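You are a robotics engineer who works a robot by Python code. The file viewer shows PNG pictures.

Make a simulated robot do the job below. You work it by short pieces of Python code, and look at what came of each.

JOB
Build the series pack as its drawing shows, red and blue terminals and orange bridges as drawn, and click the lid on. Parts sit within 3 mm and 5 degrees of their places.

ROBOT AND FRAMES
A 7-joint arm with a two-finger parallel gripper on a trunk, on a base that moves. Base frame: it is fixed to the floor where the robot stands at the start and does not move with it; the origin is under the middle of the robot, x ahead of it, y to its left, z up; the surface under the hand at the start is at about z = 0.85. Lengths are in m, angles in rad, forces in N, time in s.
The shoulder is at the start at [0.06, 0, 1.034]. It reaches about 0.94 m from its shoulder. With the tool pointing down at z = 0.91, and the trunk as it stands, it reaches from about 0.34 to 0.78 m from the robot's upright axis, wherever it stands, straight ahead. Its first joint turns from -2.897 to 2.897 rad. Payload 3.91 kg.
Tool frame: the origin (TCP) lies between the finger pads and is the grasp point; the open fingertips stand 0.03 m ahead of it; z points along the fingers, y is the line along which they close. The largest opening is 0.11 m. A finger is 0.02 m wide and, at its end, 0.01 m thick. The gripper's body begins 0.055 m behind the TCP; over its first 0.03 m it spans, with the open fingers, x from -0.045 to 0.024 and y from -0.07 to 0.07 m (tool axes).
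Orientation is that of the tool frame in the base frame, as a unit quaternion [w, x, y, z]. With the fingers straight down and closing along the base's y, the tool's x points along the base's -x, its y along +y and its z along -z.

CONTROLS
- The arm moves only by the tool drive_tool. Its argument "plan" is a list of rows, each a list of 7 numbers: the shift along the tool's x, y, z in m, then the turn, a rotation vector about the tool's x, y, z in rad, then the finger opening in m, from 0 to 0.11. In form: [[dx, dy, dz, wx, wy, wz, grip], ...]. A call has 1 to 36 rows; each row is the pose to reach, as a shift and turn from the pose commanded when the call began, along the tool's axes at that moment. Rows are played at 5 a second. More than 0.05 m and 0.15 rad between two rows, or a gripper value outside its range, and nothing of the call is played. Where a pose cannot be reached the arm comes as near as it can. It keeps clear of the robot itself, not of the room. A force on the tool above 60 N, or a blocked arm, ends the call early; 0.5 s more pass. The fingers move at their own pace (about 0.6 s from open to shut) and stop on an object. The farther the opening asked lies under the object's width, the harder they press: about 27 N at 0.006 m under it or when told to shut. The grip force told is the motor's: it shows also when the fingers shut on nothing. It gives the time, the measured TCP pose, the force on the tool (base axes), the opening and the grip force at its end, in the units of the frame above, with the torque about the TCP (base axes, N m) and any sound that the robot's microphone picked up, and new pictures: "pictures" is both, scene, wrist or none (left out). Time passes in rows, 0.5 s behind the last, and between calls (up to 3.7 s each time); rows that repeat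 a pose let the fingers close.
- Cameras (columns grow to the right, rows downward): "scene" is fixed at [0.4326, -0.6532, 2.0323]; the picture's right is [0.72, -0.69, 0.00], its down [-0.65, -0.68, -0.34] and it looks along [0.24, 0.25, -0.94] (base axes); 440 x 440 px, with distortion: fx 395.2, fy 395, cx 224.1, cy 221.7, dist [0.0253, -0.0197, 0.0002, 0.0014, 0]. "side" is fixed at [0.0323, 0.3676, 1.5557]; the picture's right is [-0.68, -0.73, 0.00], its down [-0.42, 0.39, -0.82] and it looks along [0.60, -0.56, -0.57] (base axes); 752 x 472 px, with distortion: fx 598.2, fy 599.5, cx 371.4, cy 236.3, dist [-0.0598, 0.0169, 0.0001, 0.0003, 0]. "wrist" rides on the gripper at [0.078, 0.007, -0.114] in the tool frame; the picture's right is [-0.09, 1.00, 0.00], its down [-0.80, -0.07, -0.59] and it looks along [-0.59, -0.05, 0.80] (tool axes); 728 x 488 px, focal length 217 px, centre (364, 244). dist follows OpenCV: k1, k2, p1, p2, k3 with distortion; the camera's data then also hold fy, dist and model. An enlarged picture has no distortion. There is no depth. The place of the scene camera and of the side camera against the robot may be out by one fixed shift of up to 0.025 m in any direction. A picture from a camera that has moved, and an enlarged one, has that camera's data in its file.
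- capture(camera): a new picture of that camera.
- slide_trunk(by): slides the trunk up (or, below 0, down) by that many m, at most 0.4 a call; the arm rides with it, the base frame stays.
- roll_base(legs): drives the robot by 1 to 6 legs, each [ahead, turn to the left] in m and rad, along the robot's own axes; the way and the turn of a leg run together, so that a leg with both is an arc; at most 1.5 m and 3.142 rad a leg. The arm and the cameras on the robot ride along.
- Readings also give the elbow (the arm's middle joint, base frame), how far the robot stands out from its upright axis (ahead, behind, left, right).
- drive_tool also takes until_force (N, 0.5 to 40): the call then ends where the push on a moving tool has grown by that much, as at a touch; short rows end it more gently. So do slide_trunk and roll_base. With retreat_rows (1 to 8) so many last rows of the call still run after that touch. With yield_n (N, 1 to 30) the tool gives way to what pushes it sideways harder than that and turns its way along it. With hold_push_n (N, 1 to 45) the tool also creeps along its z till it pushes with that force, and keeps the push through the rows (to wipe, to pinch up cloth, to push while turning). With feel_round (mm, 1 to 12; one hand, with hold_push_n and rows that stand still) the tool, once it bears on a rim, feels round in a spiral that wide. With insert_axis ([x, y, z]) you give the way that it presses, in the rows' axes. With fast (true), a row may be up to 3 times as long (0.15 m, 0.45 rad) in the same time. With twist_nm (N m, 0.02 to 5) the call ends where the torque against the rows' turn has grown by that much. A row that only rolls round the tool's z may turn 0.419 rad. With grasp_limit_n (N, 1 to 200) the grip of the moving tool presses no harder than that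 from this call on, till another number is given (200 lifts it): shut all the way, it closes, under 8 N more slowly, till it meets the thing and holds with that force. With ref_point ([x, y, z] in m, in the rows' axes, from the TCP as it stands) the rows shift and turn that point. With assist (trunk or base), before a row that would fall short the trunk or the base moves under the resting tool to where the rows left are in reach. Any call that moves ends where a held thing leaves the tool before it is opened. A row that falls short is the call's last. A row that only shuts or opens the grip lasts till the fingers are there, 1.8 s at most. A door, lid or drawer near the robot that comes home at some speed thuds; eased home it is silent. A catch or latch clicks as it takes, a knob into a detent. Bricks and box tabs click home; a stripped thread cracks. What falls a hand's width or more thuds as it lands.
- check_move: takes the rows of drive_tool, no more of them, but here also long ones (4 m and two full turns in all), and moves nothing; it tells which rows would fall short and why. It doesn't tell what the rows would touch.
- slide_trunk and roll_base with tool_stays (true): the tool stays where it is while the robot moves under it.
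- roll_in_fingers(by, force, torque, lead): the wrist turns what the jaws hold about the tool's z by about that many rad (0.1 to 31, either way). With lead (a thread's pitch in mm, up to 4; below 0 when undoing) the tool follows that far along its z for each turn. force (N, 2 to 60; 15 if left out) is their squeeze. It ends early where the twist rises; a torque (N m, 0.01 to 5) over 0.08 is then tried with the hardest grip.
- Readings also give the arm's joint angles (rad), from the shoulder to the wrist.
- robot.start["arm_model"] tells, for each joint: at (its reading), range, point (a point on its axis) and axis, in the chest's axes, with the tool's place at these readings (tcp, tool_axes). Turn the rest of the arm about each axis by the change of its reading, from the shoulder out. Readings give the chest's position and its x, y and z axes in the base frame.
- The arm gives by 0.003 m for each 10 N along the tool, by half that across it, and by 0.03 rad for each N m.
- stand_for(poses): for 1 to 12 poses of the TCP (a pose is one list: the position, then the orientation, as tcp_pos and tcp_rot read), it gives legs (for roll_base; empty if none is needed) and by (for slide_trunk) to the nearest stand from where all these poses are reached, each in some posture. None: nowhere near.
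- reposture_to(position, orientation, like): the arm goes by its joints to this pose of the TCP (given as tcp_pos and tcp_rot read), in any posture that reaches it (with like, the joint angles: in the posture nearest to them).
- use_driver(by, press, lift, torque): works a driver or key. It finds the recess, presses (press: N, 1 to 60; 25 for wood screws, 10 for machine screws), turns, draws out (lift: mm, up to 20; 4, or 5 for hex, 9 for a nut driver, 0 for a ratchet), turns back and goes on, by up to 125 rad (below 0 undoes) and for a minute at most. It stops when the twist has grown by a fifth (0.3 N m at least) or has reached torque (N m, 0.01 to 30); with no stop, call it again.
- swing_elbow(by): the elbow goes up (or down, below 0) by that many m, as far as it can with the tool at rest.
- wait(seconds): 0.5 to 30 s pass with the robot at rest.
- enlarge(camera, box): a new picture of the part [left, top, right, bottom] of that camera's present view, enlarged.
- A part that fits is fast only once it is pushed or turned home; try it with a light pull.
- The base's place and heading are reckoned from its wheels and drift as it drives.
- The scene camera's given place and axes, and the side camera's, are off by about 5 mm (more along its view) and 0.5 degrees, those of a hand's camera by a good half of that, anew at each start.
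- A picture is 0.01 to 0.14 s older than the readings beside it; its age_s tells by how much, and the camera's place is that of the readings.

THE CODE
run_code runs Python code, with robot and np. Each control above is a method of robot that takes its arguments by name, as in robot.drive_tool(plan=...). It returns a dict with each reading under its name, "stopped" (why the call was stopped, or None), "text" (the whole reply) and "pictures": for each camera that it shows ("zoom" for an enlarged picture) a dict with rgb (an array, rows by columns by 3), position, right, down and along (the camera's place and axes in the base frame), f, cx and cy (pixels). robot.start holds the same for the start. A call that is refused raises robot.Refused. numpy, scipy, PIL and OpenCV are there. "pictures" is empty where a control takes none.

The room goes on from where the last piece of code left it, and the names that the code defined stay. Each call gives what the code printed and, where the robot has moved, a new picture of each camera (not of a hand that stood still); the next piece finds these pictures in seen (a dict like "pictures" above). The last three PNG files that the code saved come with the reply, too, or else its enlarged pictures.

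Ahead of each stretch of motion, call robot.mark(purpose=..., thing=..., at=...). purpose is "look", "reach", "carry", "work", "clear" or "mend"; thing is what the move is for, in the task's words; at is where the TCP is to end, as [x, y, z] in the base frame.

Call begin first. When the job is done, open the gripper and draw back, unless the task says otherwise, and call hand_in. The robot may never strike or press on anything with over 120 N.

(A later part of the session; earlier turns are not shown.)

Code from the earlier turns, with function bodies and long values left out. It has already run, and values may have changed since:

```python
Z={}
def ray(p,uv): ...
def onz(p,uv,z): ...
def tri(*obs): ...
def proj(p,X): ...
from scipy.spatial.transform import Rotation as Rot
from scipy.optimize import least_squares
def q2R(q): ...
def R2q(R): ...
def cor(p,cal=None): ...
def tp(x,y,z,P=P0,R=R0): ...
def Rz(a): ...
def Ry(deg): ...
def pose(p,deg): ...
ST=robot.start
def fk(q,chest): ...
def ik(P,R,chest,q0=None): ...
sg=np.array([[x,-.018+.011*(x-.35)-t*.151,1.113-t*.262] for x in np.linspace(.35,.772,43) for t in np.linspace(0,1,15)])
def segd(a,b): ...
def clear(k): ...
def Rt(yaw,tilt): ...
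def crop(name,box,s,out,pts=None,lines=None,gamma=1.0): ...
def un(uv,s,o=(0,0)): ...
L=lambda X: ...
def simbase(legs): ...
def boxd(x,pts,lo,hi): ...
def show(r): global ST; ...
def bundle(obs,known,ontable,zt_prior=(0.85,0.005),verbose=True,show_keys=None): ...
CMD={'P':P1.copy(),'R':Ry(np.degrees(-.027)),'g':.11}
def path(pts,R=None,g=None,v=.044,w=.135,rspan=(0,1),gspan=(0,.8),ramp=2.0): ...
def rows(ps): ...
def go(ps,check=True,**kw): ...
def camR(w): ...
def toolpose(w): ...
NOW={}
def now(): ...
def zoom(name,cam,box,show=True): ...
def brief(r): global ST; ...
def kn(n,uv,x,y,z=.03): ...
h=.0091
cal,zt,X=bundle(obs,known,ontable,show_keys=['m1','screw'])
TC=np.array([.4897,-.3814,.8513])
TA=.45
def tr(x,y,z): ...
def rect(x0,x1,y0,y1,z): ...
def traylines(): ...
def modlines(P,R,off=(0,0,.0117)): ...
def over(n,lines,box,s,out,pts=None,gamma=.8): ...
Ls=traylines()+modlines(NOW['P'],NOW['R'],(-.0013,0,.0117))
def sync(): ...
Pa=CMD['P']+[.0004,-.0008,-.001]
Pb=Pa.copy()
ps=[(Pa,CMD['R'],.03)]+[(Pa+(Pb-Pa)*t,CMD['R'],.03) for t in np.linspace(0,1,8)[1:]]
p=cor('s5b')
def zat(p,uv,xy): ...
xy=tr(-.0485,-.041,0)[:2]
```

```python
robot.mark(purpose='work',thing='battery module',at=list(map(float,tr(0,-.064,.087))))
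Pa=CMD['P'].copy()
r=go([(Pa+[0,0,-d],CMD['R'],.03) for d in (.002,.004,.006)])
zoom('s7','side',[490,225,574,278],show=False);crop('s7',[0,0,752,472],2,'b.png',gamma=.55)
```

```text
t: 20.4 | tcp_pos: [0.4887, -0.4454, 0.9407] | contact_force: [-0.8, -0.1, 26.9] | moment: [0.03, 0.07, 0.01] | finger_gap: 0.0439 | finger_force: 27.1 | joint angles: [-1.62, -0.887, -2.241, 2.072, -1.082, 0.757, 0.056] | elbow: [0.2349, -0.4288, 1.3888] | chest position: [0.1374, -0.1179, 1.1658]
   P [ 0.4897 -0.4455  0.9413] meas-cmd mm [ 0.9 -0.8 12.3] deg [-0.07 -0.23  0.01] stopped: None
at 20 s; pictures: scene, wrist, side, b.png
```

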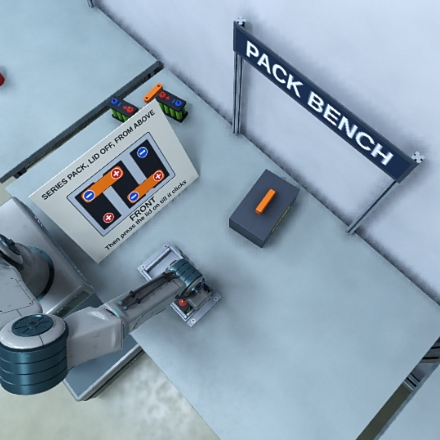

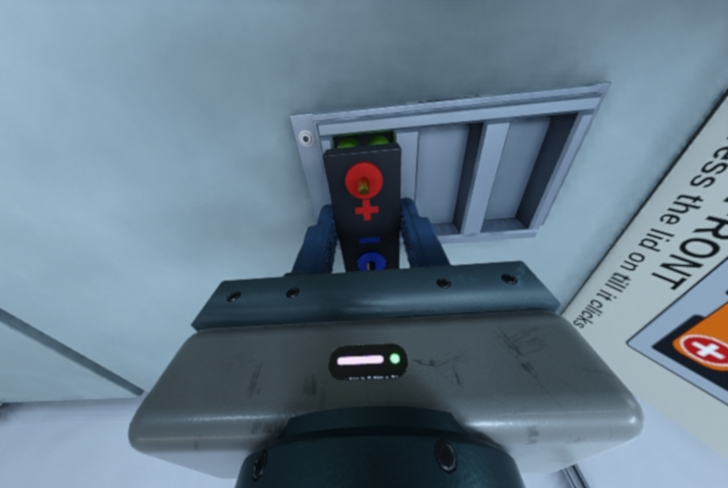

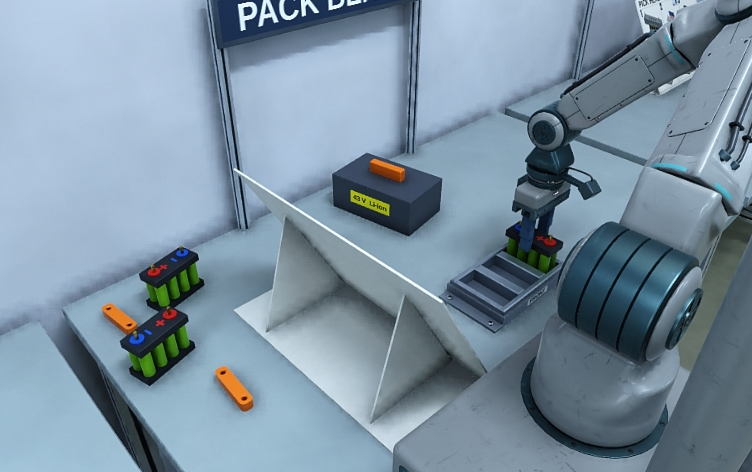

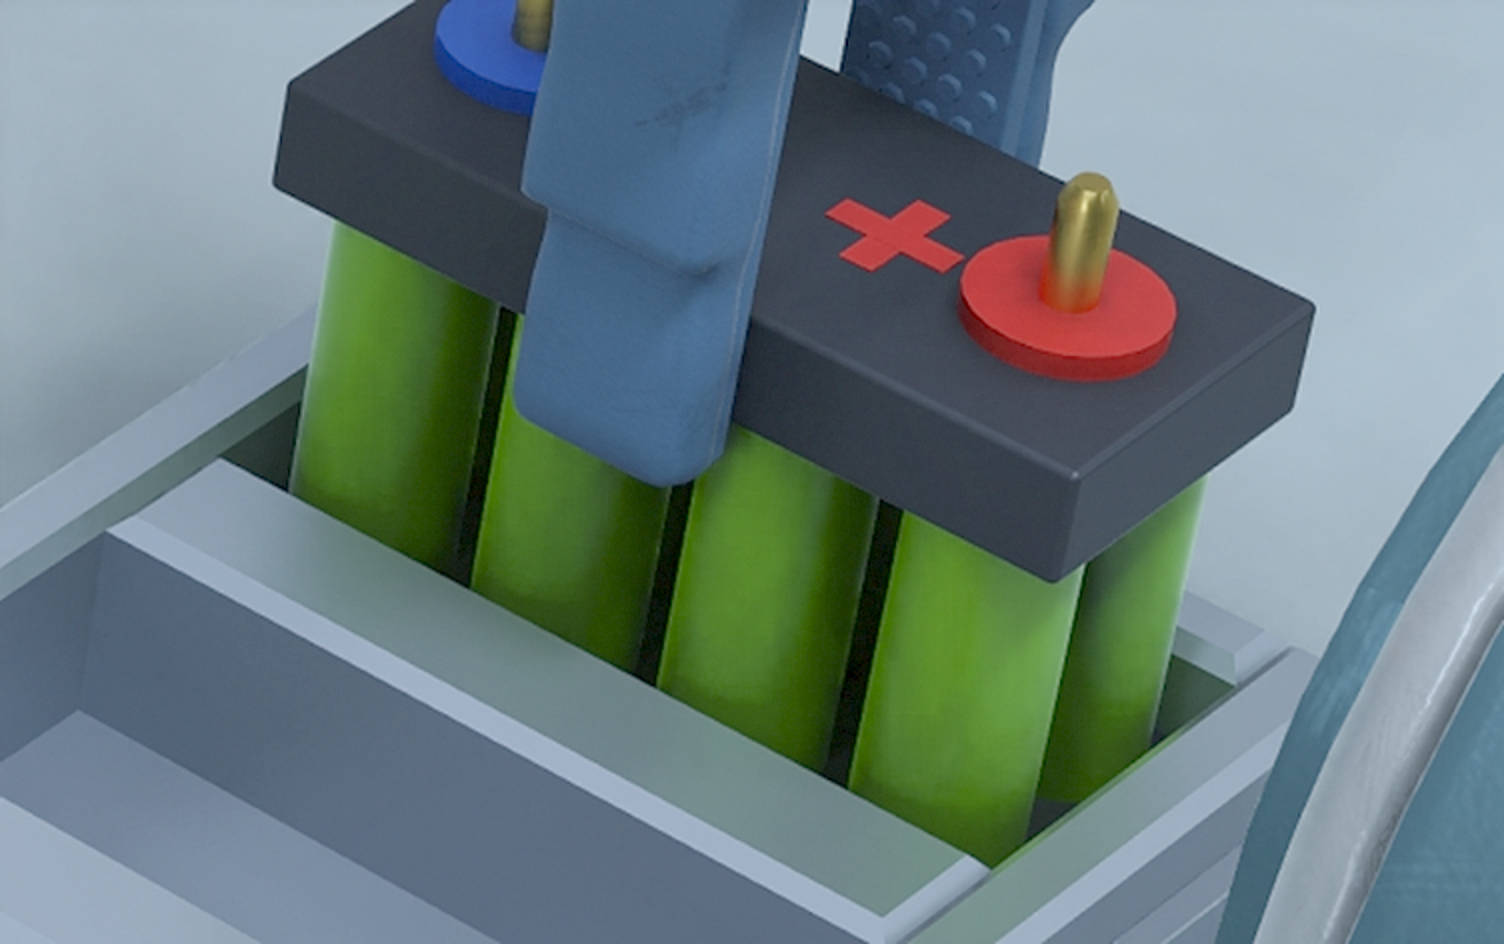

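```python
robot.mark(purpose='clear',thing='battery module',at=[.52,-.33,1.22])
Pa=CMD['P'].copy();Pa[2]=.941
save=dict(CMD);CMD['P']=Pa;CMD['g']=.062
ps=path([Pa+[0,0,.16],[.52,-.33,1.22]],Ry(-15),.075,rspan=(.2,1))
CMD.update(save)
ps=[(Pa,CMD['R'],.03),(Pa,CMD['R'],.062)]+ps
r=go(ps)
CH=np.array([.1375,-.1198,1.164])
c2=(X['m2 blue']+X['m2 red'])/2;d=X['m2 red']-X['m2 blue'];y2=np.degrees(np.arctan2(d[1],d[0]));print(c2,y2)
qa=np.array(ST['joint angles']);Pt=np.array([.70,.14,1.21])
qb,e=ik(Pt,Ry(y2+5),CH);print(qb,e)
for t in np.linspace(0,1,11):
    k=fk(qa+(qb-qa)*t,CH);print(k['P'],k['E'],k['R'][:,2],clear(k))
```

```text
t: 23.5 | tcp_pos: [0.5199, -0.3301, 1.2192] | contact_force: [-0.6, -0.1, -0.4] | moment: [0.01, -0.02, 0.02] | finger_gap: 0.0748 | finger_force: 0.0 | joint angles: [-1.246, -0.34, -1.555, 1.981, -0.367, 1.189, 0.065] | elbow: [0.1896, -0.2489, 1.5216] | chest position: [0.1375, -0.1201, 1.1642]
   P [ 0.5189 -0.329   1.2195] meas-cmd mm [-1.1  1.  -0.5] deg [ 0.04 -0.22  0.26] stopped: None
[0.7409 0.1713 0.9404] -75.53562567291523
[-0.477   0.5121  0.      1.3426 -0.      1.2869  1.7082] 3.1313259758570544e-09
[ 0.5245 -0.3206  1.2204] [ 0.1931 -0.2513  1.5225] [ 0.0016 -0.0001 -1.    ] [0.19  0.19  0.436 0.436 0.318]
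[ 0.5516 -0.2924  1.2636] [ 0.1968 -0.2167  1.5334] [ 0.0701 -0.0744 -0.9948] [0.19  0.19  0.44  0.44  0.315]
[ 0.5775 -0.2548  1.2975] [ 0.2053 -0.1825  1.5407] [ 0.1248 -0.1348 -0.983 ] [0.19  0.19  0.44  0.44  0.302]
[ 0.6025 -0.2097  1.3201] [ 0.2183 -0.1497  1.5442] [ 0.1652 -0.1789 -0.9699] [0.19  0.19  0.435 0.435 0.284]
[ 0.6262 -0.1594  1.3304] [ 0.2355 -0.1192  1.544 ] [ 0.1908 -0.2054 -0.9599] [0.19  0.19  0.427 0.427 0.261]
[ 0.648  -0.1065  1.3286] [ 0.2564 -0.0918  1.5403] [ 0.201  -0.2141 -0.9559] [0.19  0.19  0.414 0.414 0.234]
[ 0.6669 -0.053   1.3158] [ 0.2803 -0.0682  1.5332] [ 0.1947 -0.2052 -0.9591] [0.19  0.19  0.4   0.4   0.207]
[ 0.682  -0.0005  1.2944] [ 0.3066 -0.0487  1.523 ] [ 0.1713 -0.1791 -0.9688] [0.19  0.19  0.383 0.383 0.182]
[0.6925 0.0496 1.2673] [ 0.3345 -0.034   1.51  ] [ 0.1304 -0.1362 -0.9821] [0.19  0.188 0.367 0.367 0.167]
[0.6984 0.0966 1.238 ] [ 0.3633 -0.0241  1.4945] [ 0.0726 -0.0764 -0.9944] [0.188 0.184 0.352 0.352 0.167]
[0.7  0.14 1.21] [ 0.3921 -0.0191  1.4768] [ 0. -0. -1.] [0.185 0.18  0.339 0.338 0.182]
at 23 s; pictures: scene, wrist, side
```

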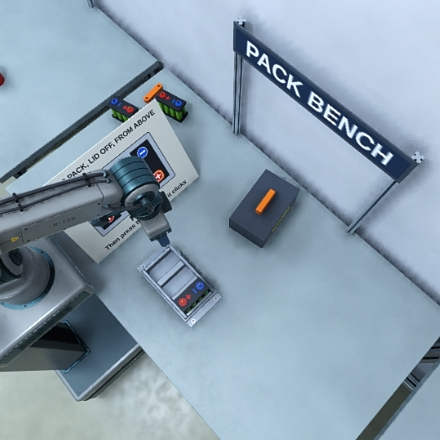

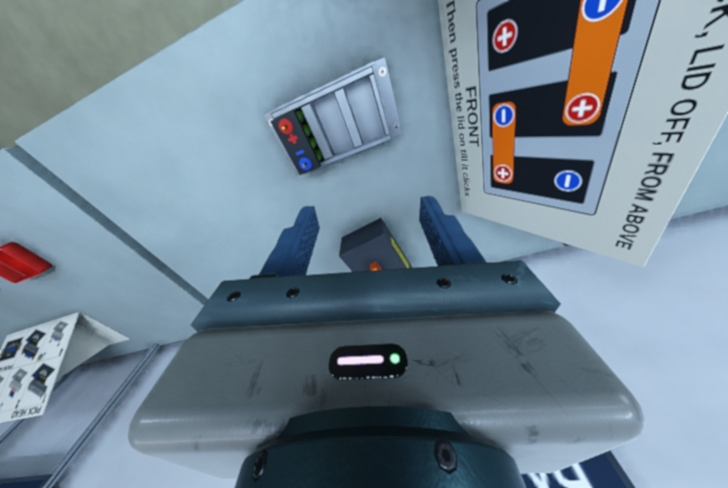

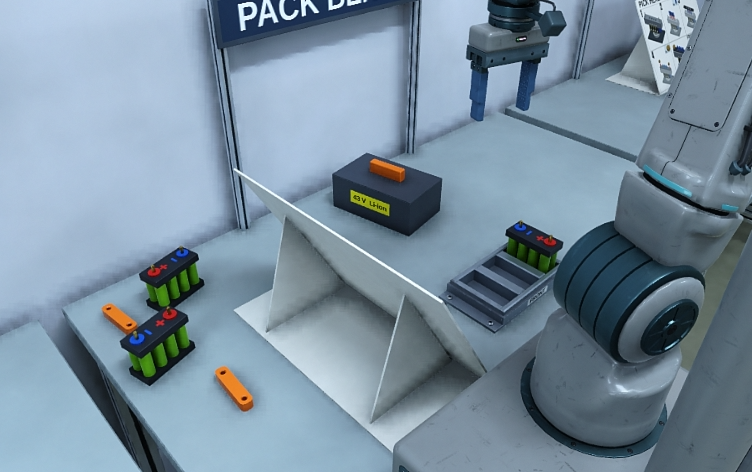

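```python
robot.mark(purpose='reach',thing='battery module',at=[float(c2[0]),float(c2[1]),.935])
r=robot.reposture_to(position=list(map(float,Pt)),orientation=list(map(float,R2q(Ry(y2+5)))),like=list(map(float,qb)))
CMD['P']=Pt.copy();CMD['R']=Ry(y2+5);brief(r)
if r['stopped'] is None and r['elbow'][2]>1.44:
    r=go(path([[c2[0],c2[1],1.13],[c2[0],c2[1],1.0]],Ry(y2),.075))
    zoom('w8','wrist',[280,95,480,240])
    zoom('s8','side',[70,225,260,395])
```

```text
t: 26.5 | tcp_pos: [0.6999, 0.1406, 1.211] | contact_force: [0.0, -0.4, -0.4] | moment: [0.01, 0.03, 0.02] | finger_gap: 0.0748 | finger_force: 0.1 | joint angles: [-0.506, 0.513, 0.002, 1.342, -0.003, 1.285, 1.716] | elbow: [0.3939, -0.0199, 1.4776] | chest position: [0.1374, -0.1197, 1.1644]
   P [0.7002 0.1419 1.21  ] meas-cmd mm [ 0.2  1.9 -0. ] deg [-0.03 -0.19 -0.28] stopped: None
t: 28.4 | tcp_pos: [0.7413, 0.1704, 0.9974] | contact_force: [-0.8, -0.3, -1.3] | moment: [-0.01, -0.01, 0.0] | finger_gap: 0.0748 | finger_force: 0.0 | joint angles: [-0.536, 0.864, -0.028, 1.346, 0.026, 0.932, 1.798] | elbow: [0.4708, 0.0316, 1.3837] | chest position: [0.1375, -0.1196, 1.1644]
   P [0.7416 0.1716 0.9967] meas-cmd mm [ 0.7  0.3 -3.3] deg [-0.09  0.14 -0.23] stopped: None
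at 28 s; pictures: scene, wrist, side, w8.png, s8.png
```

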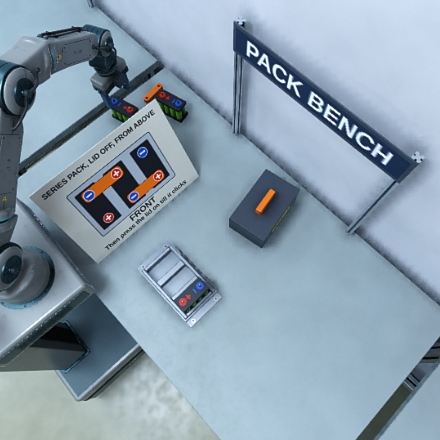

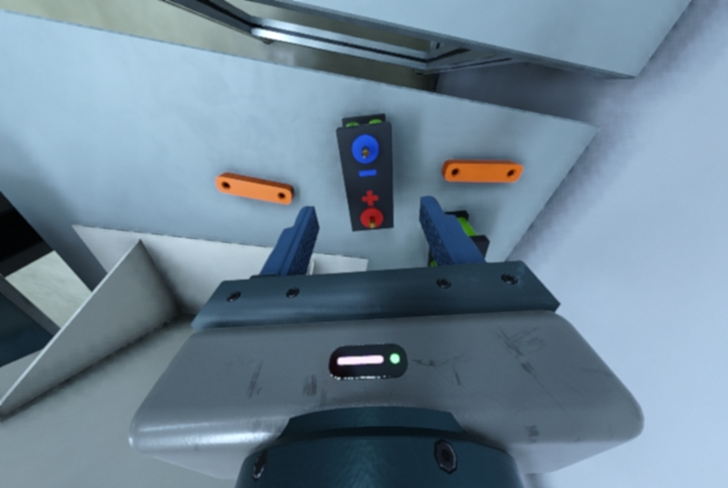

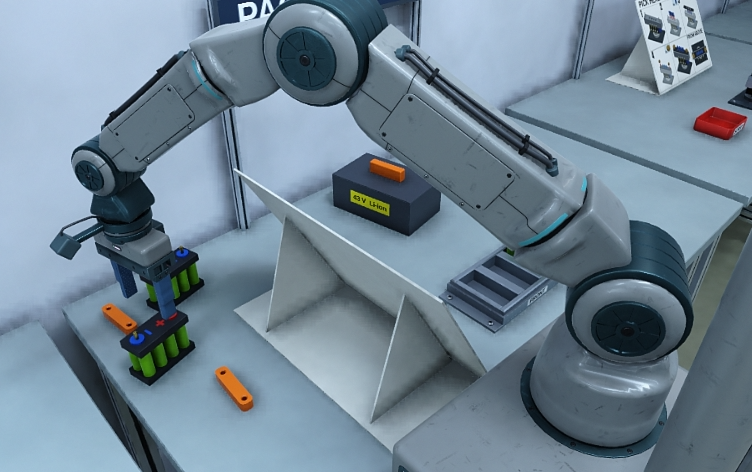

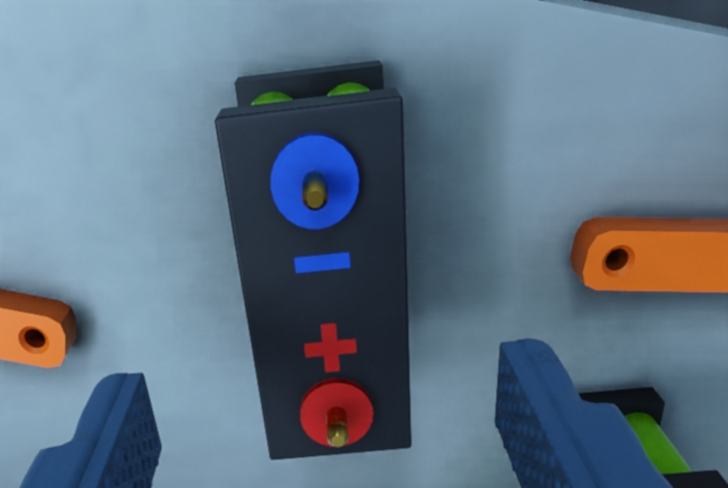

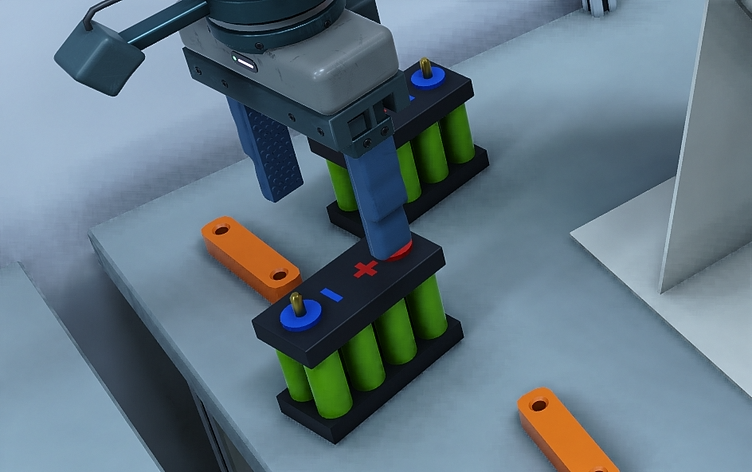

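```python
zoom('w8_b1','wrist',[425,132,547,214]);zoom('w8_b2','wrist',[195,150,317,232])
p=cor('w8')
cs=np.array([onz(p,u,.9225) for u in [(215,120),(403,96),(411,446),(270,459)]]);print(cs,cs.mean(0),[np.linalg.norm(cs[i]-cs[i-1]) for i in range(4)])
print([onz(p,u,.9395) for u in [(315,198),(338,437)]])
print(proj(cor('s8'),[tp(sx*h,.0375,.03,NOW['P'],NOW['R']) for sx in(1,-1)]))
```

```text
[[0.71   0.2141 0.9225]
 [0.7511 0.2256 0.9225]
 [0.7752 0.1357 0.9225]
 [0.7341 0.1243 0.9225]] [0.7426 0.1749 0.9225] [np.float64(0.09292904476225045), np.float64(0.04271009605107213), np.float64(0.0930791975762305), np.float64(0.042686601283598996)]
[array([0.7344, 0.2053, 0.9395]), array([0.7506, 0.1456, 0.9395])]
[[271.9703 206.6628]
 [299.5606 188.2148]]
at 28 s; pictures: w8_b1.png, w8_b2.png
```

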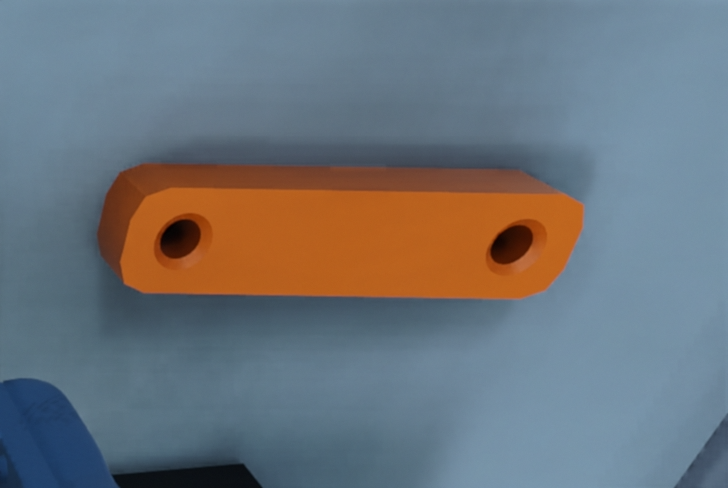

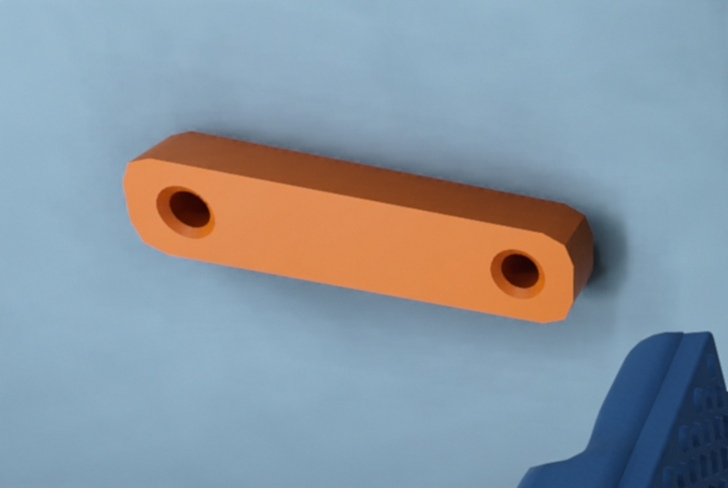

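```python
def pnp4(views,x0,tilt=False):
    """views: list of (picture, uv, point in object frame); gives x,y,z,yaw(deg)"""
    def r(x):
        R=Rz(np.radians(x[3]))
        if tilt:R=Rot.from_rotvec(np.radians([x[4],x[5],0])).as_matrix()@R
        return np.concatenate([proj(cor(n),x[:3]+R@np.array(m))[0]-u for n,u,m in views])
    s=least_squares(r,np.r_[x0,[0,0] if tilt else []],x_scale=[.001]*3+[1]*(3 if tilt else 1));return s.x,np.sqrt(np.mean(s.fun**2)).round(2)
l,wd=.0476,.0218
# object frame: x away from the hand camera, y to the picture's right, origin at the top's middle
MODP=[(-l,-wd,0),(-l,wd,0),(l,wd,0),(l,-wd,0),(-.032,0,.017),(.032,0,.017),(-.048,-.022,-.0712),(-.048,.022,-.0712)]
def modfit(n,uvs,x0):return pnp4([(n,u,m) for u,m in zip(uvs,MODP) if u is not None],x0)
print(modfit('w2_m1',[(198.5,99),(392,80),(399,443),(252,454),(300.5,185),(323.5,434),(222,55),(370,39.5)],[.616,-.673,.9225,65]))
m2,e=modfit('w8',[(215,120),(403,96),(411,446),(270,459),(315,198),(338,437),(238,77),(380,60)],[.74,.17,.9225,-75]);print(m2,e)
for z in (.8653,.862):
    b=[onz(cor('w8_b1'),u,z) for u in [(183.5,241.5),(516.5,247)]]+[onz(cor('w8_b2'),u,z) for u in [(186,212.5),(517.5,274)]]
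    print(np.array(b),np.linalg.norm(b[0]-b[1]),np.linalg.norm(b[2]-b[3]))
print(toolpose(Z['w8'])[0],toolpose(Z['w8_b1'])[0])
```

```text
(array([ 0.6165, -0.6729,  0.9201, 65.5456]), np.float64(0.79))
[  0.743    0.1731   0.9177 -74.8783] 0.66
[[0.8409 0.1831 0.8653]
 [0.9034 0.1921 0.8653]
 [0.5838 0.1261 0.8653]
 [0.6469 0.1232 0.8653]] 0.06308269125938286 0.06313203602694431
[[0.8425 0.1822 0.862 ]
 [0.9058 0.1913 0.862 ]
 [0.5819 0.1244 0.862 ]
 [0.6458 0.1215 0.862 ]] 0.06394189895962128 0.06399191581969194
[0.7416 0.1716 0.9967] [0.7416 0.1716 0.9967]
at 28 s; pictures: none, as the robot has not moved
```

```python
G2=np.array([.7422,.1735,.934]);R=Ry(-74.7)
ps=path([G2],R,.06,v=.025)+[(G2,R,.03)]
r=go(ps)
zoom('w9','wrist',[260,100,480,330])
```

```text
t: 30.2 | tcp_pos: [0.742, 0.1727, 0.9334] | contact_force: [0.4, -0.2, 0.2] | moment: [-0.07, 0.0, 0.01] | finger_gap: 0.0434 | finger_force: 26.8 | joint angles: [-0.538, 0.974, -0.028, 1.335, 0.031, 0.838, 1.78] | elbow: [0.4924, 0.0432, 1.3459] | chest position: [0.1376, -0.1196, 1.1644]
   P [0.7428 0.1728 0.9319] meas-cmd mm [ 0.6 -0.7 -2.1] deg [-0.23  0.26 -0.19] stopped: None
at 30 s; pictures: scene, wrist, side, w9.png
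```

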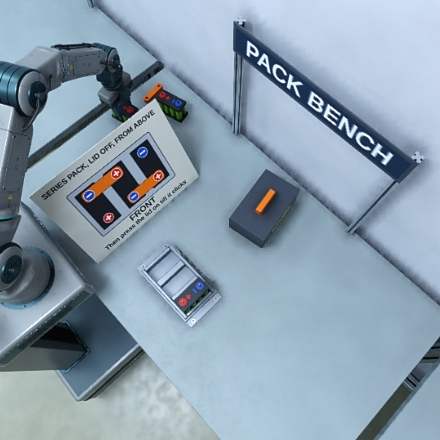

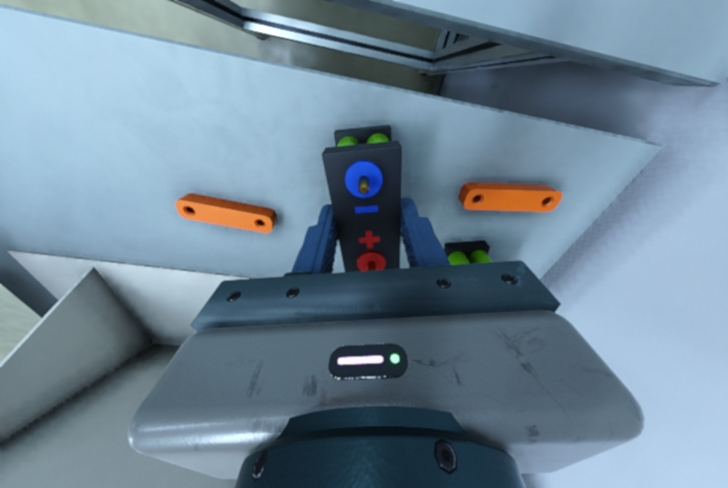

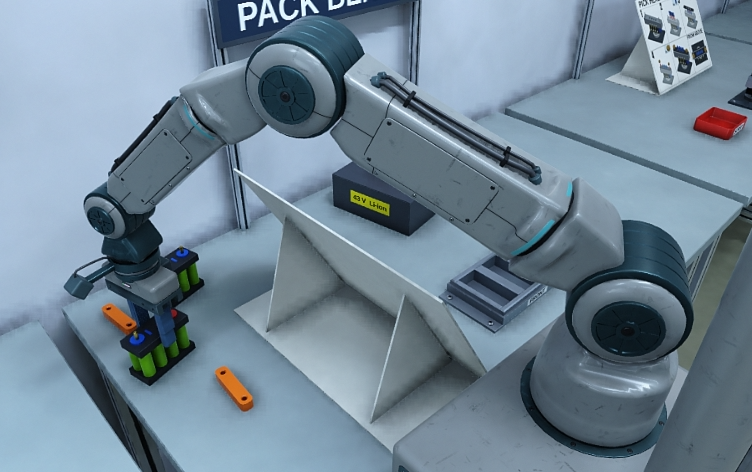

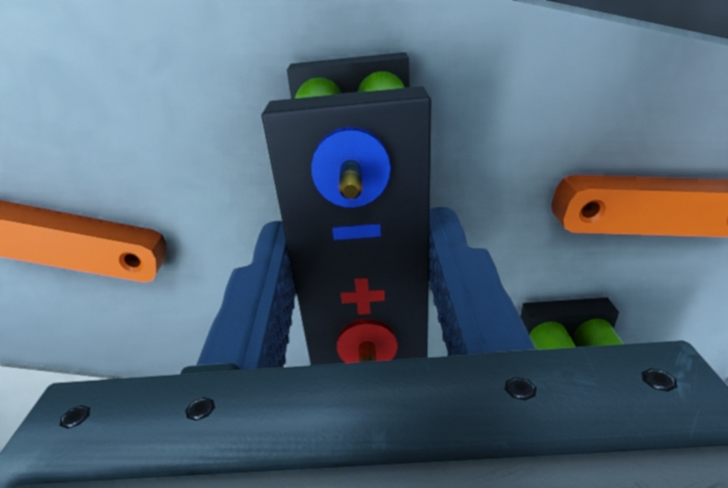

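```python
zoom('w9_b1','wrist',[450,157,572,239],show=False);zoom('w9_b2','wrist',[165,172,287,254],show=False)
def signclear(ps,lo,hi):
    return min(np.linalg.norm(np.maximum(np.maximum(np.array(lo)-(sg-P)@R,(sg-P)@R-np.array(hi)),0),axis=1).min() for P,R,g in ps).round(3)
Hh=tr(-.001,0,.1235)
ps=path([G2+[0,0,.2],[.70,.13,1.265],[.55,-.15,1.265],np.r_[Hh[:2],1.17],np.r_[Hh[:2],1.05],Hh],Ry(TA),v=.046,rspan=(.12,.8))
print(len(ps),signclear(ps,[-.05,-.04,-.05],[.05,.04,.084]),signclear(ps,[-.05,-.07,-.25],[.11,.07,-.055]))
assert signclear(ps,[-.05,-.04,-.05],[.05,.04,.084])>.04
robot.mark(purpose='carry',thing='battery module',at=list(map(float,tr(0,0,.089))))
r=go(ps)
zoom('w10','wrist',[300,95,422,177],show=False)
zoom('s10','side',[455,225,574,300],show=False)
Ls=traylines()+modlines(NOW['P'],NOW['R'],(-.0008,0,.0112))
over('w10',Ls,[0,0,728,400],2,'a.png',gamma=.6);over('s10',Ls,[0,0,752,472],2,'b.png',gamma=.6)
```

```text
26 0.064 0.118
t: 35.8 | tcp_pos: [0.4878, -0.3808, 0.9738] | contact_force: [-0.7, 0.0, -5.1] | moment: [0.02, -0.03, -0.02] | finger_gap: 0.0437 | finger_force: 26.9 | joint angles: [0.443, 0.506, -0.304, 2.229, 0.332, 0.45, -1.044] | elbow: [0.3855, -0.2268, 1.48] | chest position: [0.1376, -0.1201, 1.1643]
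   P [ 0.4879 -0.3809  0.9733] meas-cmd mm [-0.8  0.5 -1.5] deg [-0.04  0.16 -0.1 ] stopped: None
at 36 s; pictures: scene, wrist, side, a.png, b.png
```

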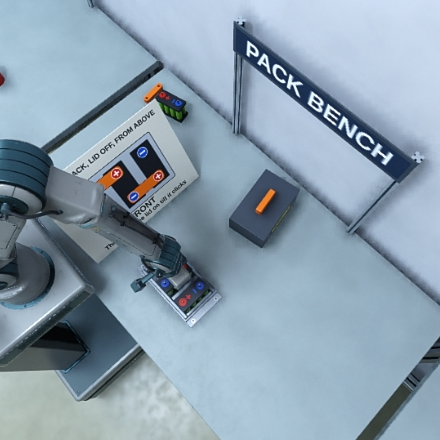

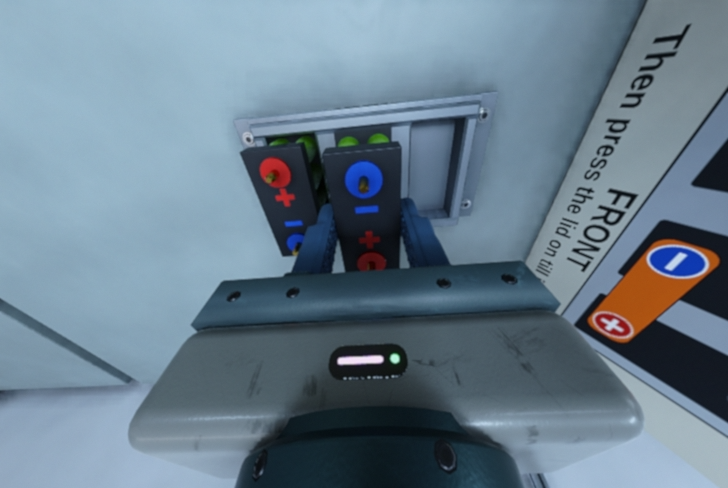

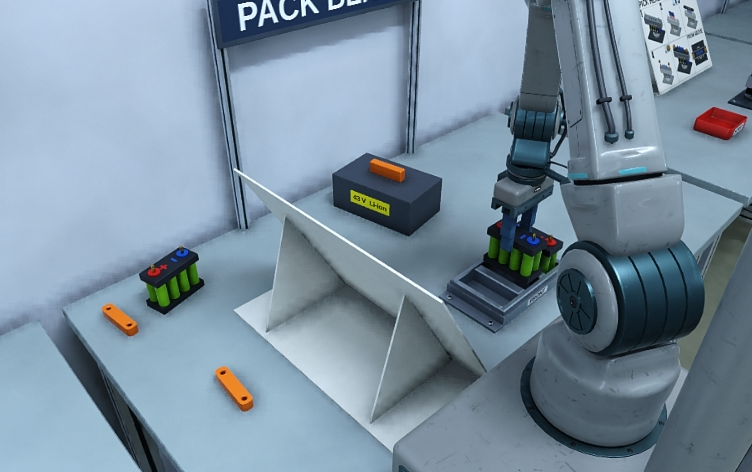

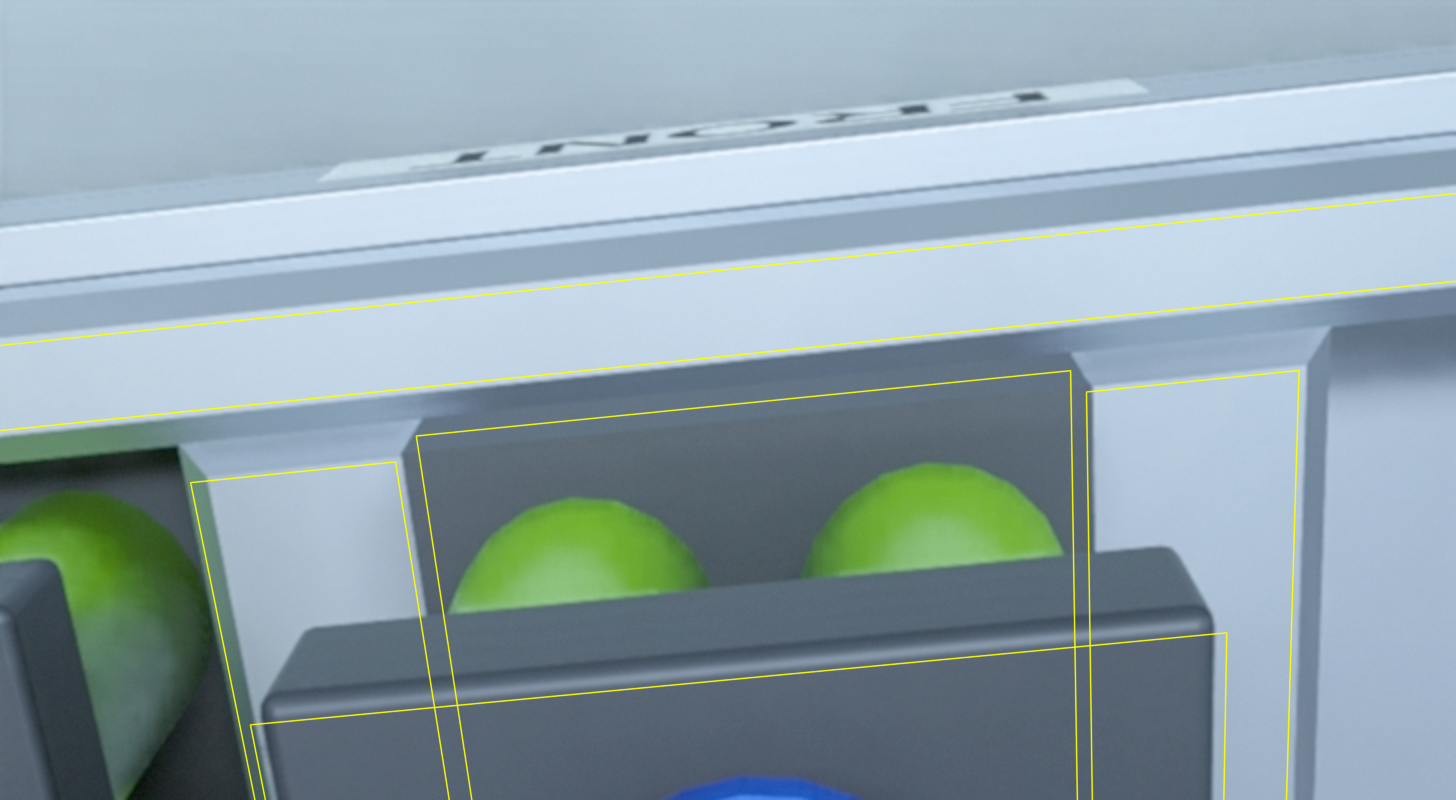

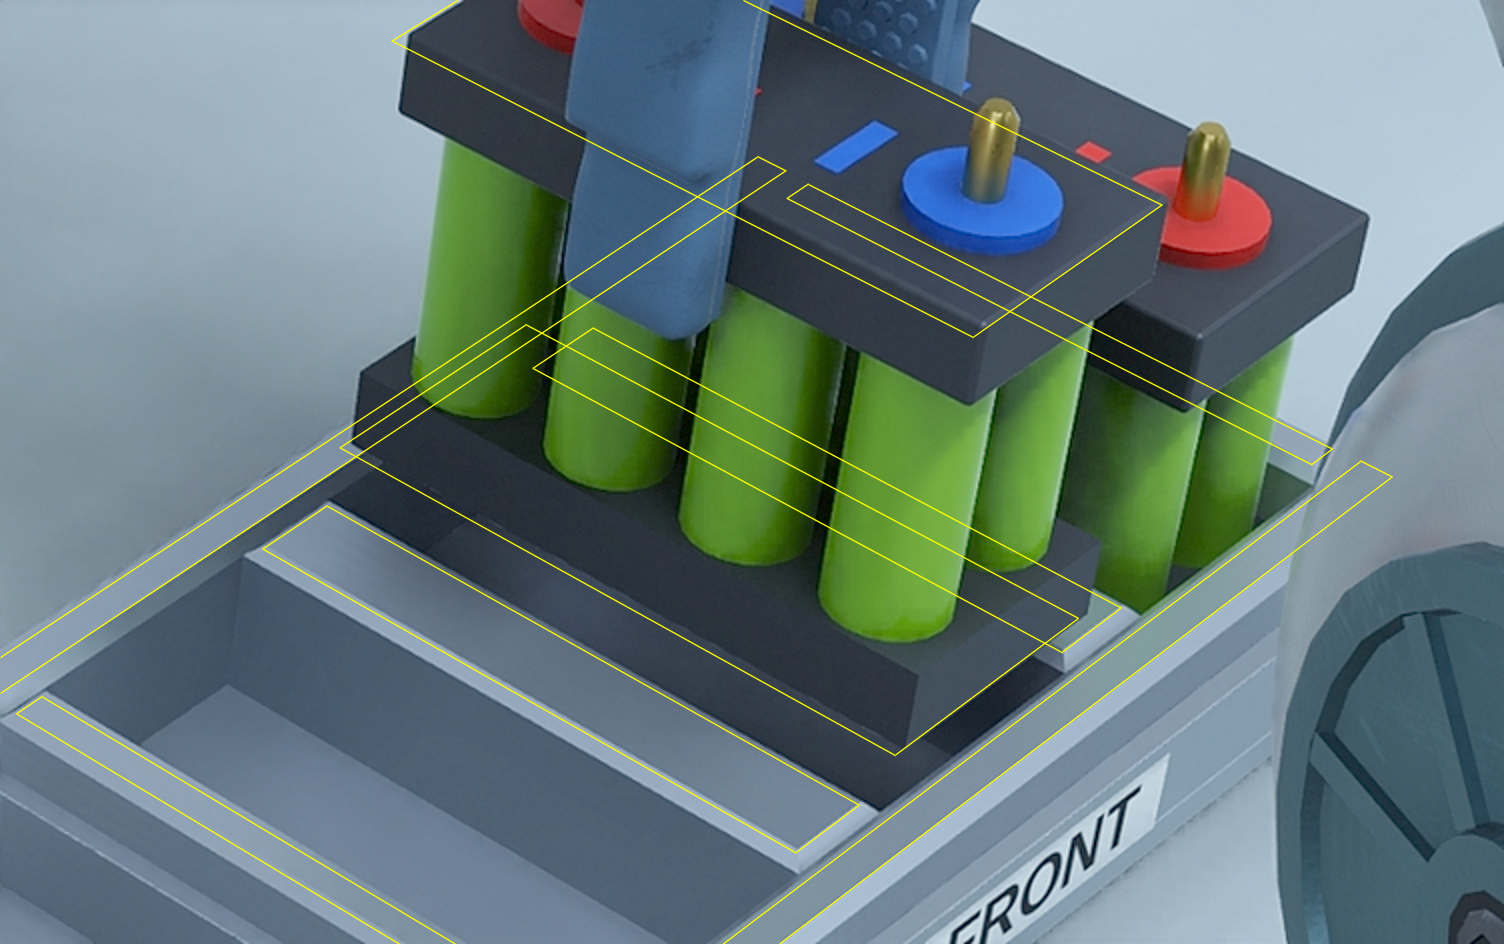

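```python
def ontool(n,uv,zt):
    p=cor(n);o,d=ray(p,uv);o=p['R'].T@(o-p['P']);d=p['R'].T@d;q=o+d*(zt-o[2])/d[2];return q,p['P']+p['R']@q
def loc(Xw):return (Rz(np.radians(-TA))@(Xw-TC)*1000).round(2)
print('module',[loc(ontool('w10',un(u,2),.0826)[1]) for u in [(421,418),(1072,352)]])
print('dividers',[loc(onz(cor('w10'),un(u,2),.8815)) for u in [(207,475),(1307,365)]],[loc(onz(cor('w10'),un(u,2),.8795)) for u in [(179,447),(1330,327)]])
print('earlier module',[loc(ontool('w5',un(u,2),.083)[1]) for u in [(417,375),(1062,310)]])
print('earlier div',[loc(onz(cor('w5'),un(u,2),.8815)) for u in [(291,426),(381,419),(1314,326)]],[loc(onz(cor('w5'),un(u,2),.8795)) for u in [(400,382),(1336,287)]])
```

```text
module [array([-50.24, -20.96,  39.54]), array([-50.22,  22.7 ,  39.51])]
dividers [array([-46.66, -37.99,  30.2 ]), array([-46.57,  39.88,  30.2 ])] [array([-48.31, -40.01,  28.2 ]), array([-48.49,  41.75,  28.2 ])]
earlier module [array([-49.07, -84.65,  29.76]), array([-49.05, -41.14,  29.97])]
earlier div [array([-46.83, -93.67,  30.2 ]), array([-46.7 , -87.49,  30.2 ]), array([-46.6 , -24.38,  30.2 ])] [array([-48.52, -86.08,  28.2 ]), array([-48.48, -22.63,  28.2 ])]
at 36 s; pictures: none, as the robot has not moved
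```

```python
Pa=CMD['P']+[.0022,0,-.004];Pb=Pa.copy();Pb[2]=.936
ps=[(Pa,CMD['R'],.03)]+[(Pa+(Pb-Pa)*t,CMD['R'],.03) for t in np.linspace(0,1,9)[1:]]
r=go(ps,until_force=22)
zoom('s11','side',[455,210,574,300],show=False)
over('s11',modlines(tr(0,0,.0772),Ry(TA),(0,0,0))[:4]+modlines(tr(0,-.064,.0772),Ry(TA),(0,0,0))[:4],[0,0,752,472],2,'b.png',gamma=.6)
```

```text
t: 37.9 | tcp_pos: [0.4902, -0.381, 0.9395] | contact_force: [-2.0, 1.1, 2.5] | moment: [-0.1, 0.01, 0.06] | finger_gap: 0.0437 | finger_force: 27.4 | joint angles: [0.49, 0.592, -0.241, 2.222, 0.372, 0.363, -1.075] | elbow: [0.4015, -0.2516, 1.4576] | chest position: [0.1371, -0.1197, 1.1645]
   P [ 0.491  -0.3808  0.9376] meas-cmd mm [0.1 0.6 1.6] deg [-0.2   0.1  -0.14] stopped: None
at 38 s; pictures: scene, wrist, side, b.png
```

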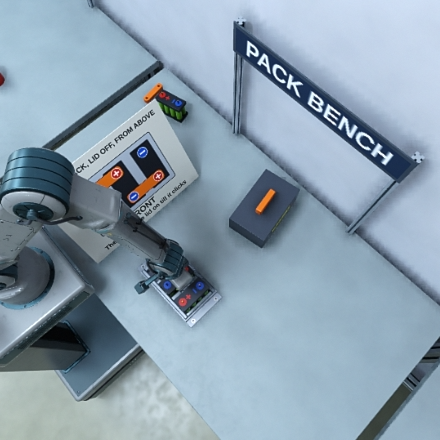

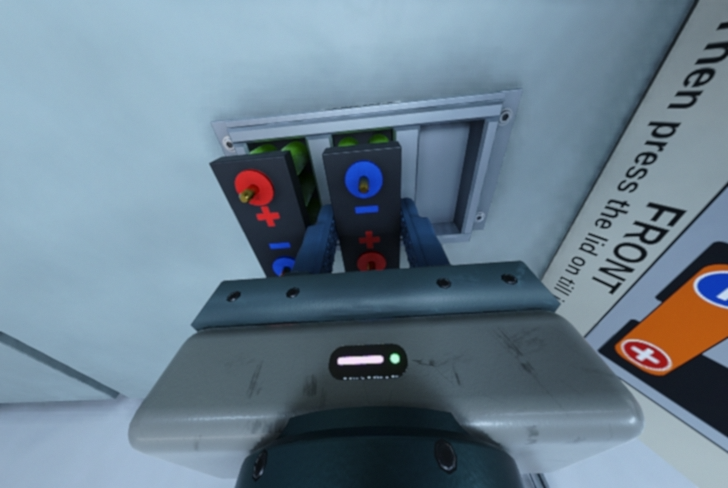

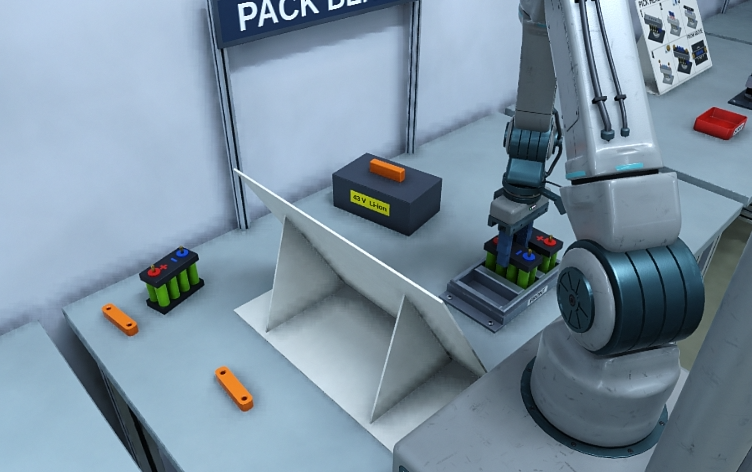

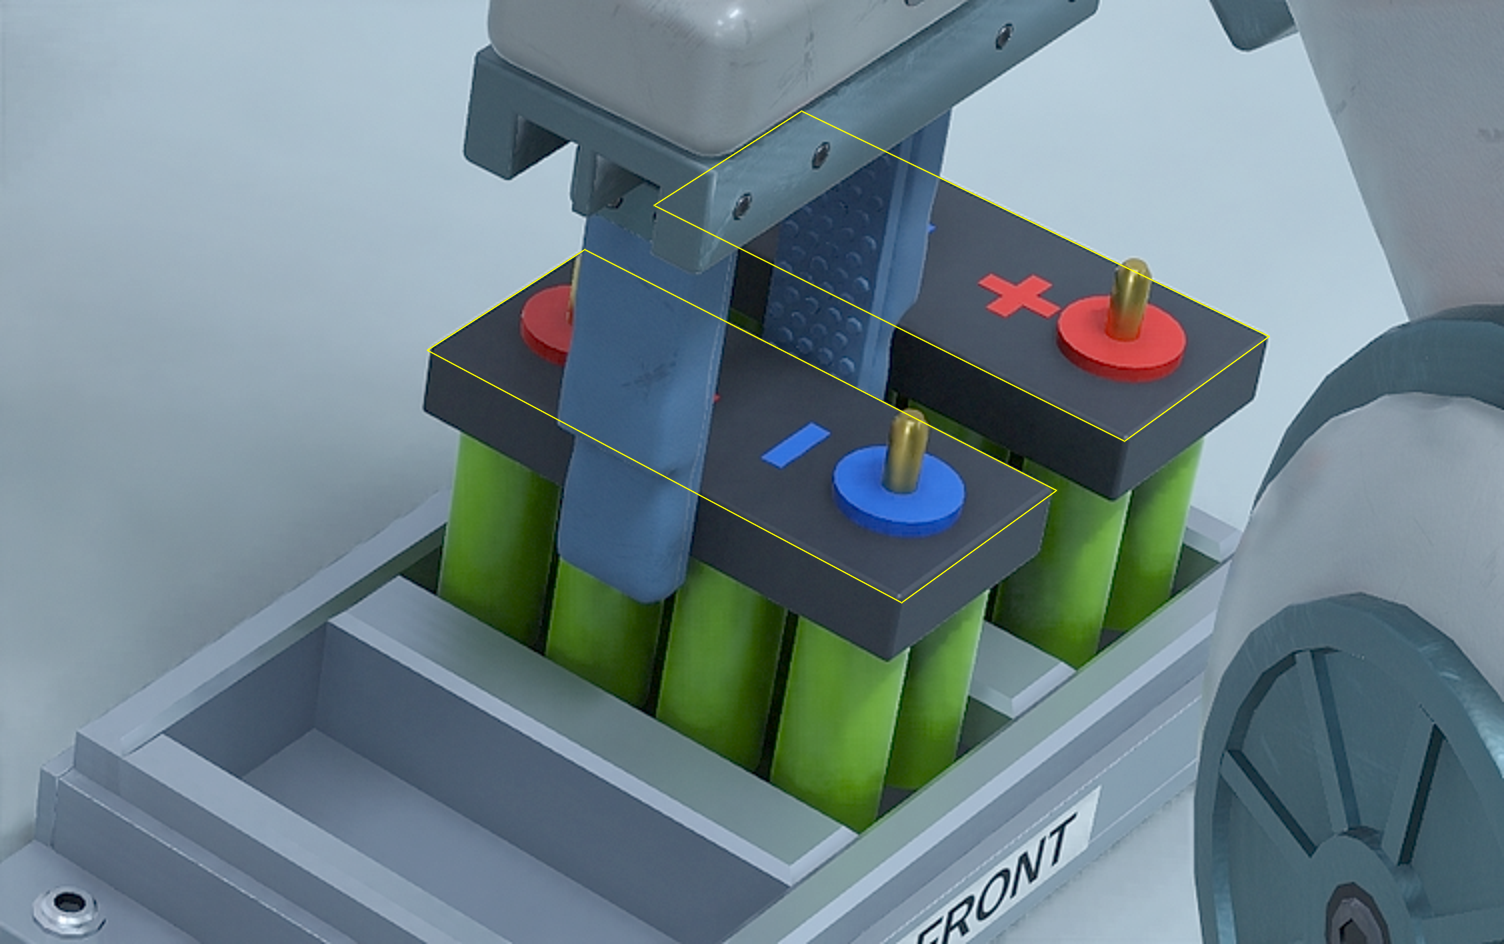

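```python
RH=Rz(-.027)
def fkw(q,ch=None):
    ch=CH if ch is None else ch
    k=fk(q,np.zeros(3));return {n:(RH@v if n=='R' else RH@v+ch) for n,v in k.items()}
def chain(*segs):
    save=dict(CMD);out=[]
    for s in segs:
        p=s() if callable(s) else s;out+=p;CMD['P'],CMD['R'],CMD['g']=p[-1]
    CMD.update(save);return out
c3=(X['m3 blue']+X['m3 red'])/2+[.002,.0025,0];d=X['m3 blue']-X['m3 red'];y3=np.degrees(np.arctan2(d[1],d[0]))+.7;print(c3,y3)
Pa=CMD['P'].copy();Pa[2]=.938
robot.mark(purpose='clear',thing='battery module',at=list(map(float,Pa)))
r=go([(Pa,CMD['R'],.052)])
ps=path([Pa+[0,0,.16],[.57,-.2,1.21],[.76,.06,1.21],[c3[0]-.01,c3[1],1.11],[c3[0],c3[1],1.005]],Ry(y3),.075,v=.046,rspan=(.1,.8),gspan=(.15,.6))
print(len(ps),signclear(ps,[-.012,-.055,-.06],[.012,.055,.03]),signclear(ps,[-.05,-.07,-.25],[.11,.07,-.055]))
```

```text
[0.8745 0.0826 0.9404] -74.69796761549854
t: 38.9 | tcp_pos: [0.4906, -0.3813, 0.9391] | contact_force: [-0.5, 0.7, 0.1] | moment: [-0.04, 0.03, 0.0] | finger_gap: 0.0516 | finger_force: 0.1 | joint angles: [0.496, 0.592, -0.237, 2.222, 0.374, 0.363, -1.079] | elbow: [0.402, -0.2523, 1.4585] | chest position: [0.1375, -0.1199, 1.1643]
   P [ 0.4908 -0.3811  0.9395] meas-cmd mm [-0.1  0.3  1.5] deg [-0.02  0.07 -0.06] stopped: None
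22 0.056 0.05
at 39 s; pictures: scene, wrist, side
```

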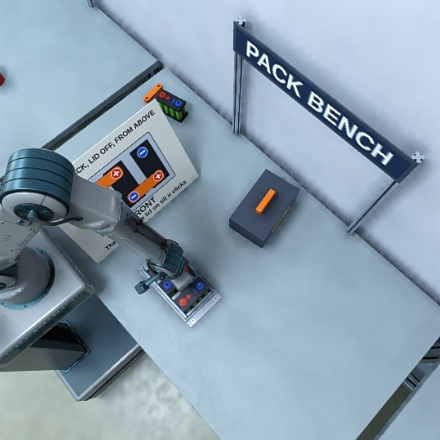

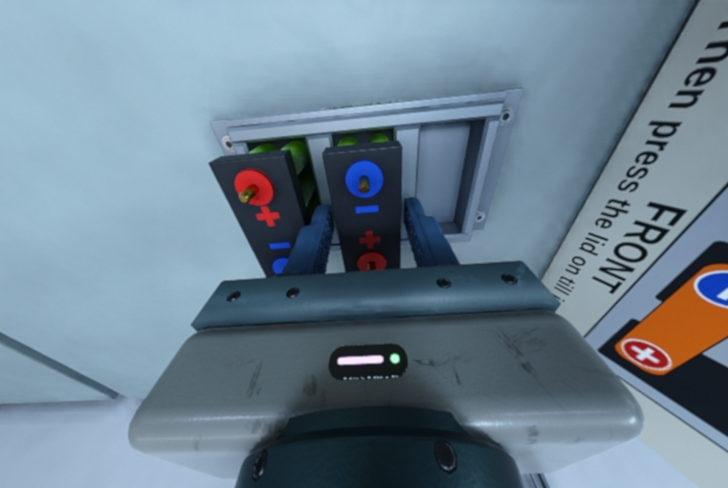

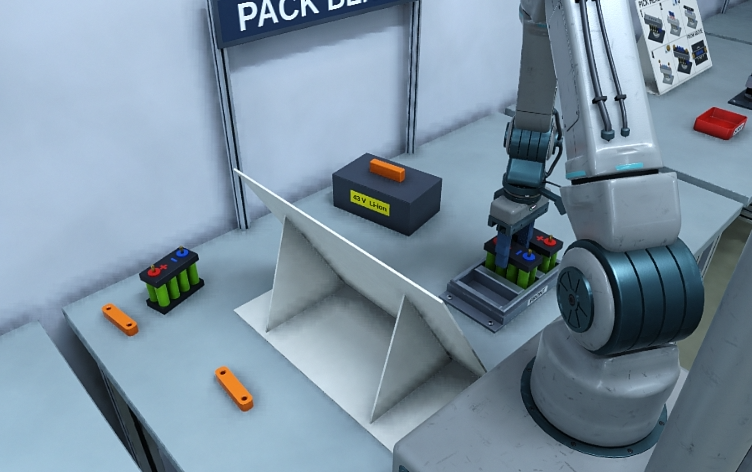

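```python
robot.mark(purpose='reach',thing='battery module',at=[float(c3[0]),float(c3[1]),.935])
r=go(ps)
k=fkw(ST['joint angles'],np.array(ST['chest position']));print(k['P'],k['E'],clear(k))
zoom('w12','wrist',[280,95,480,240])
```

```text
t: 43.7 | tcp_pos: [0.8757, 0.0819, 1.0053] | contact_force: [0.3, 0.2, -0.8] | moment: [-0.01, 0.0, 0.03] | finger_gap: 0.0756 | finger_force: 0.0 | joint angles: [-0.398, 1.168, -0.234, 0.724, 0.223, 1.269, 1.515] | elbow: [0.5364, 0.0036, 1.2773] | chest position: [0.1376, -0.1197, 1.1644]
   P [0.8758 0.0822 1.0036] meas-cmd mm [ 1.3 -0.3 -1.4] deg [-0.25  0.07 -0.13] stopped: None
[0.8753 0.082  1.005 ] [0.5399 0.0026 1.2796] [0.125 0.112 0.148 0.138 0.141]
at 44 s; pictures: scene, wrist, side, w12.png
```

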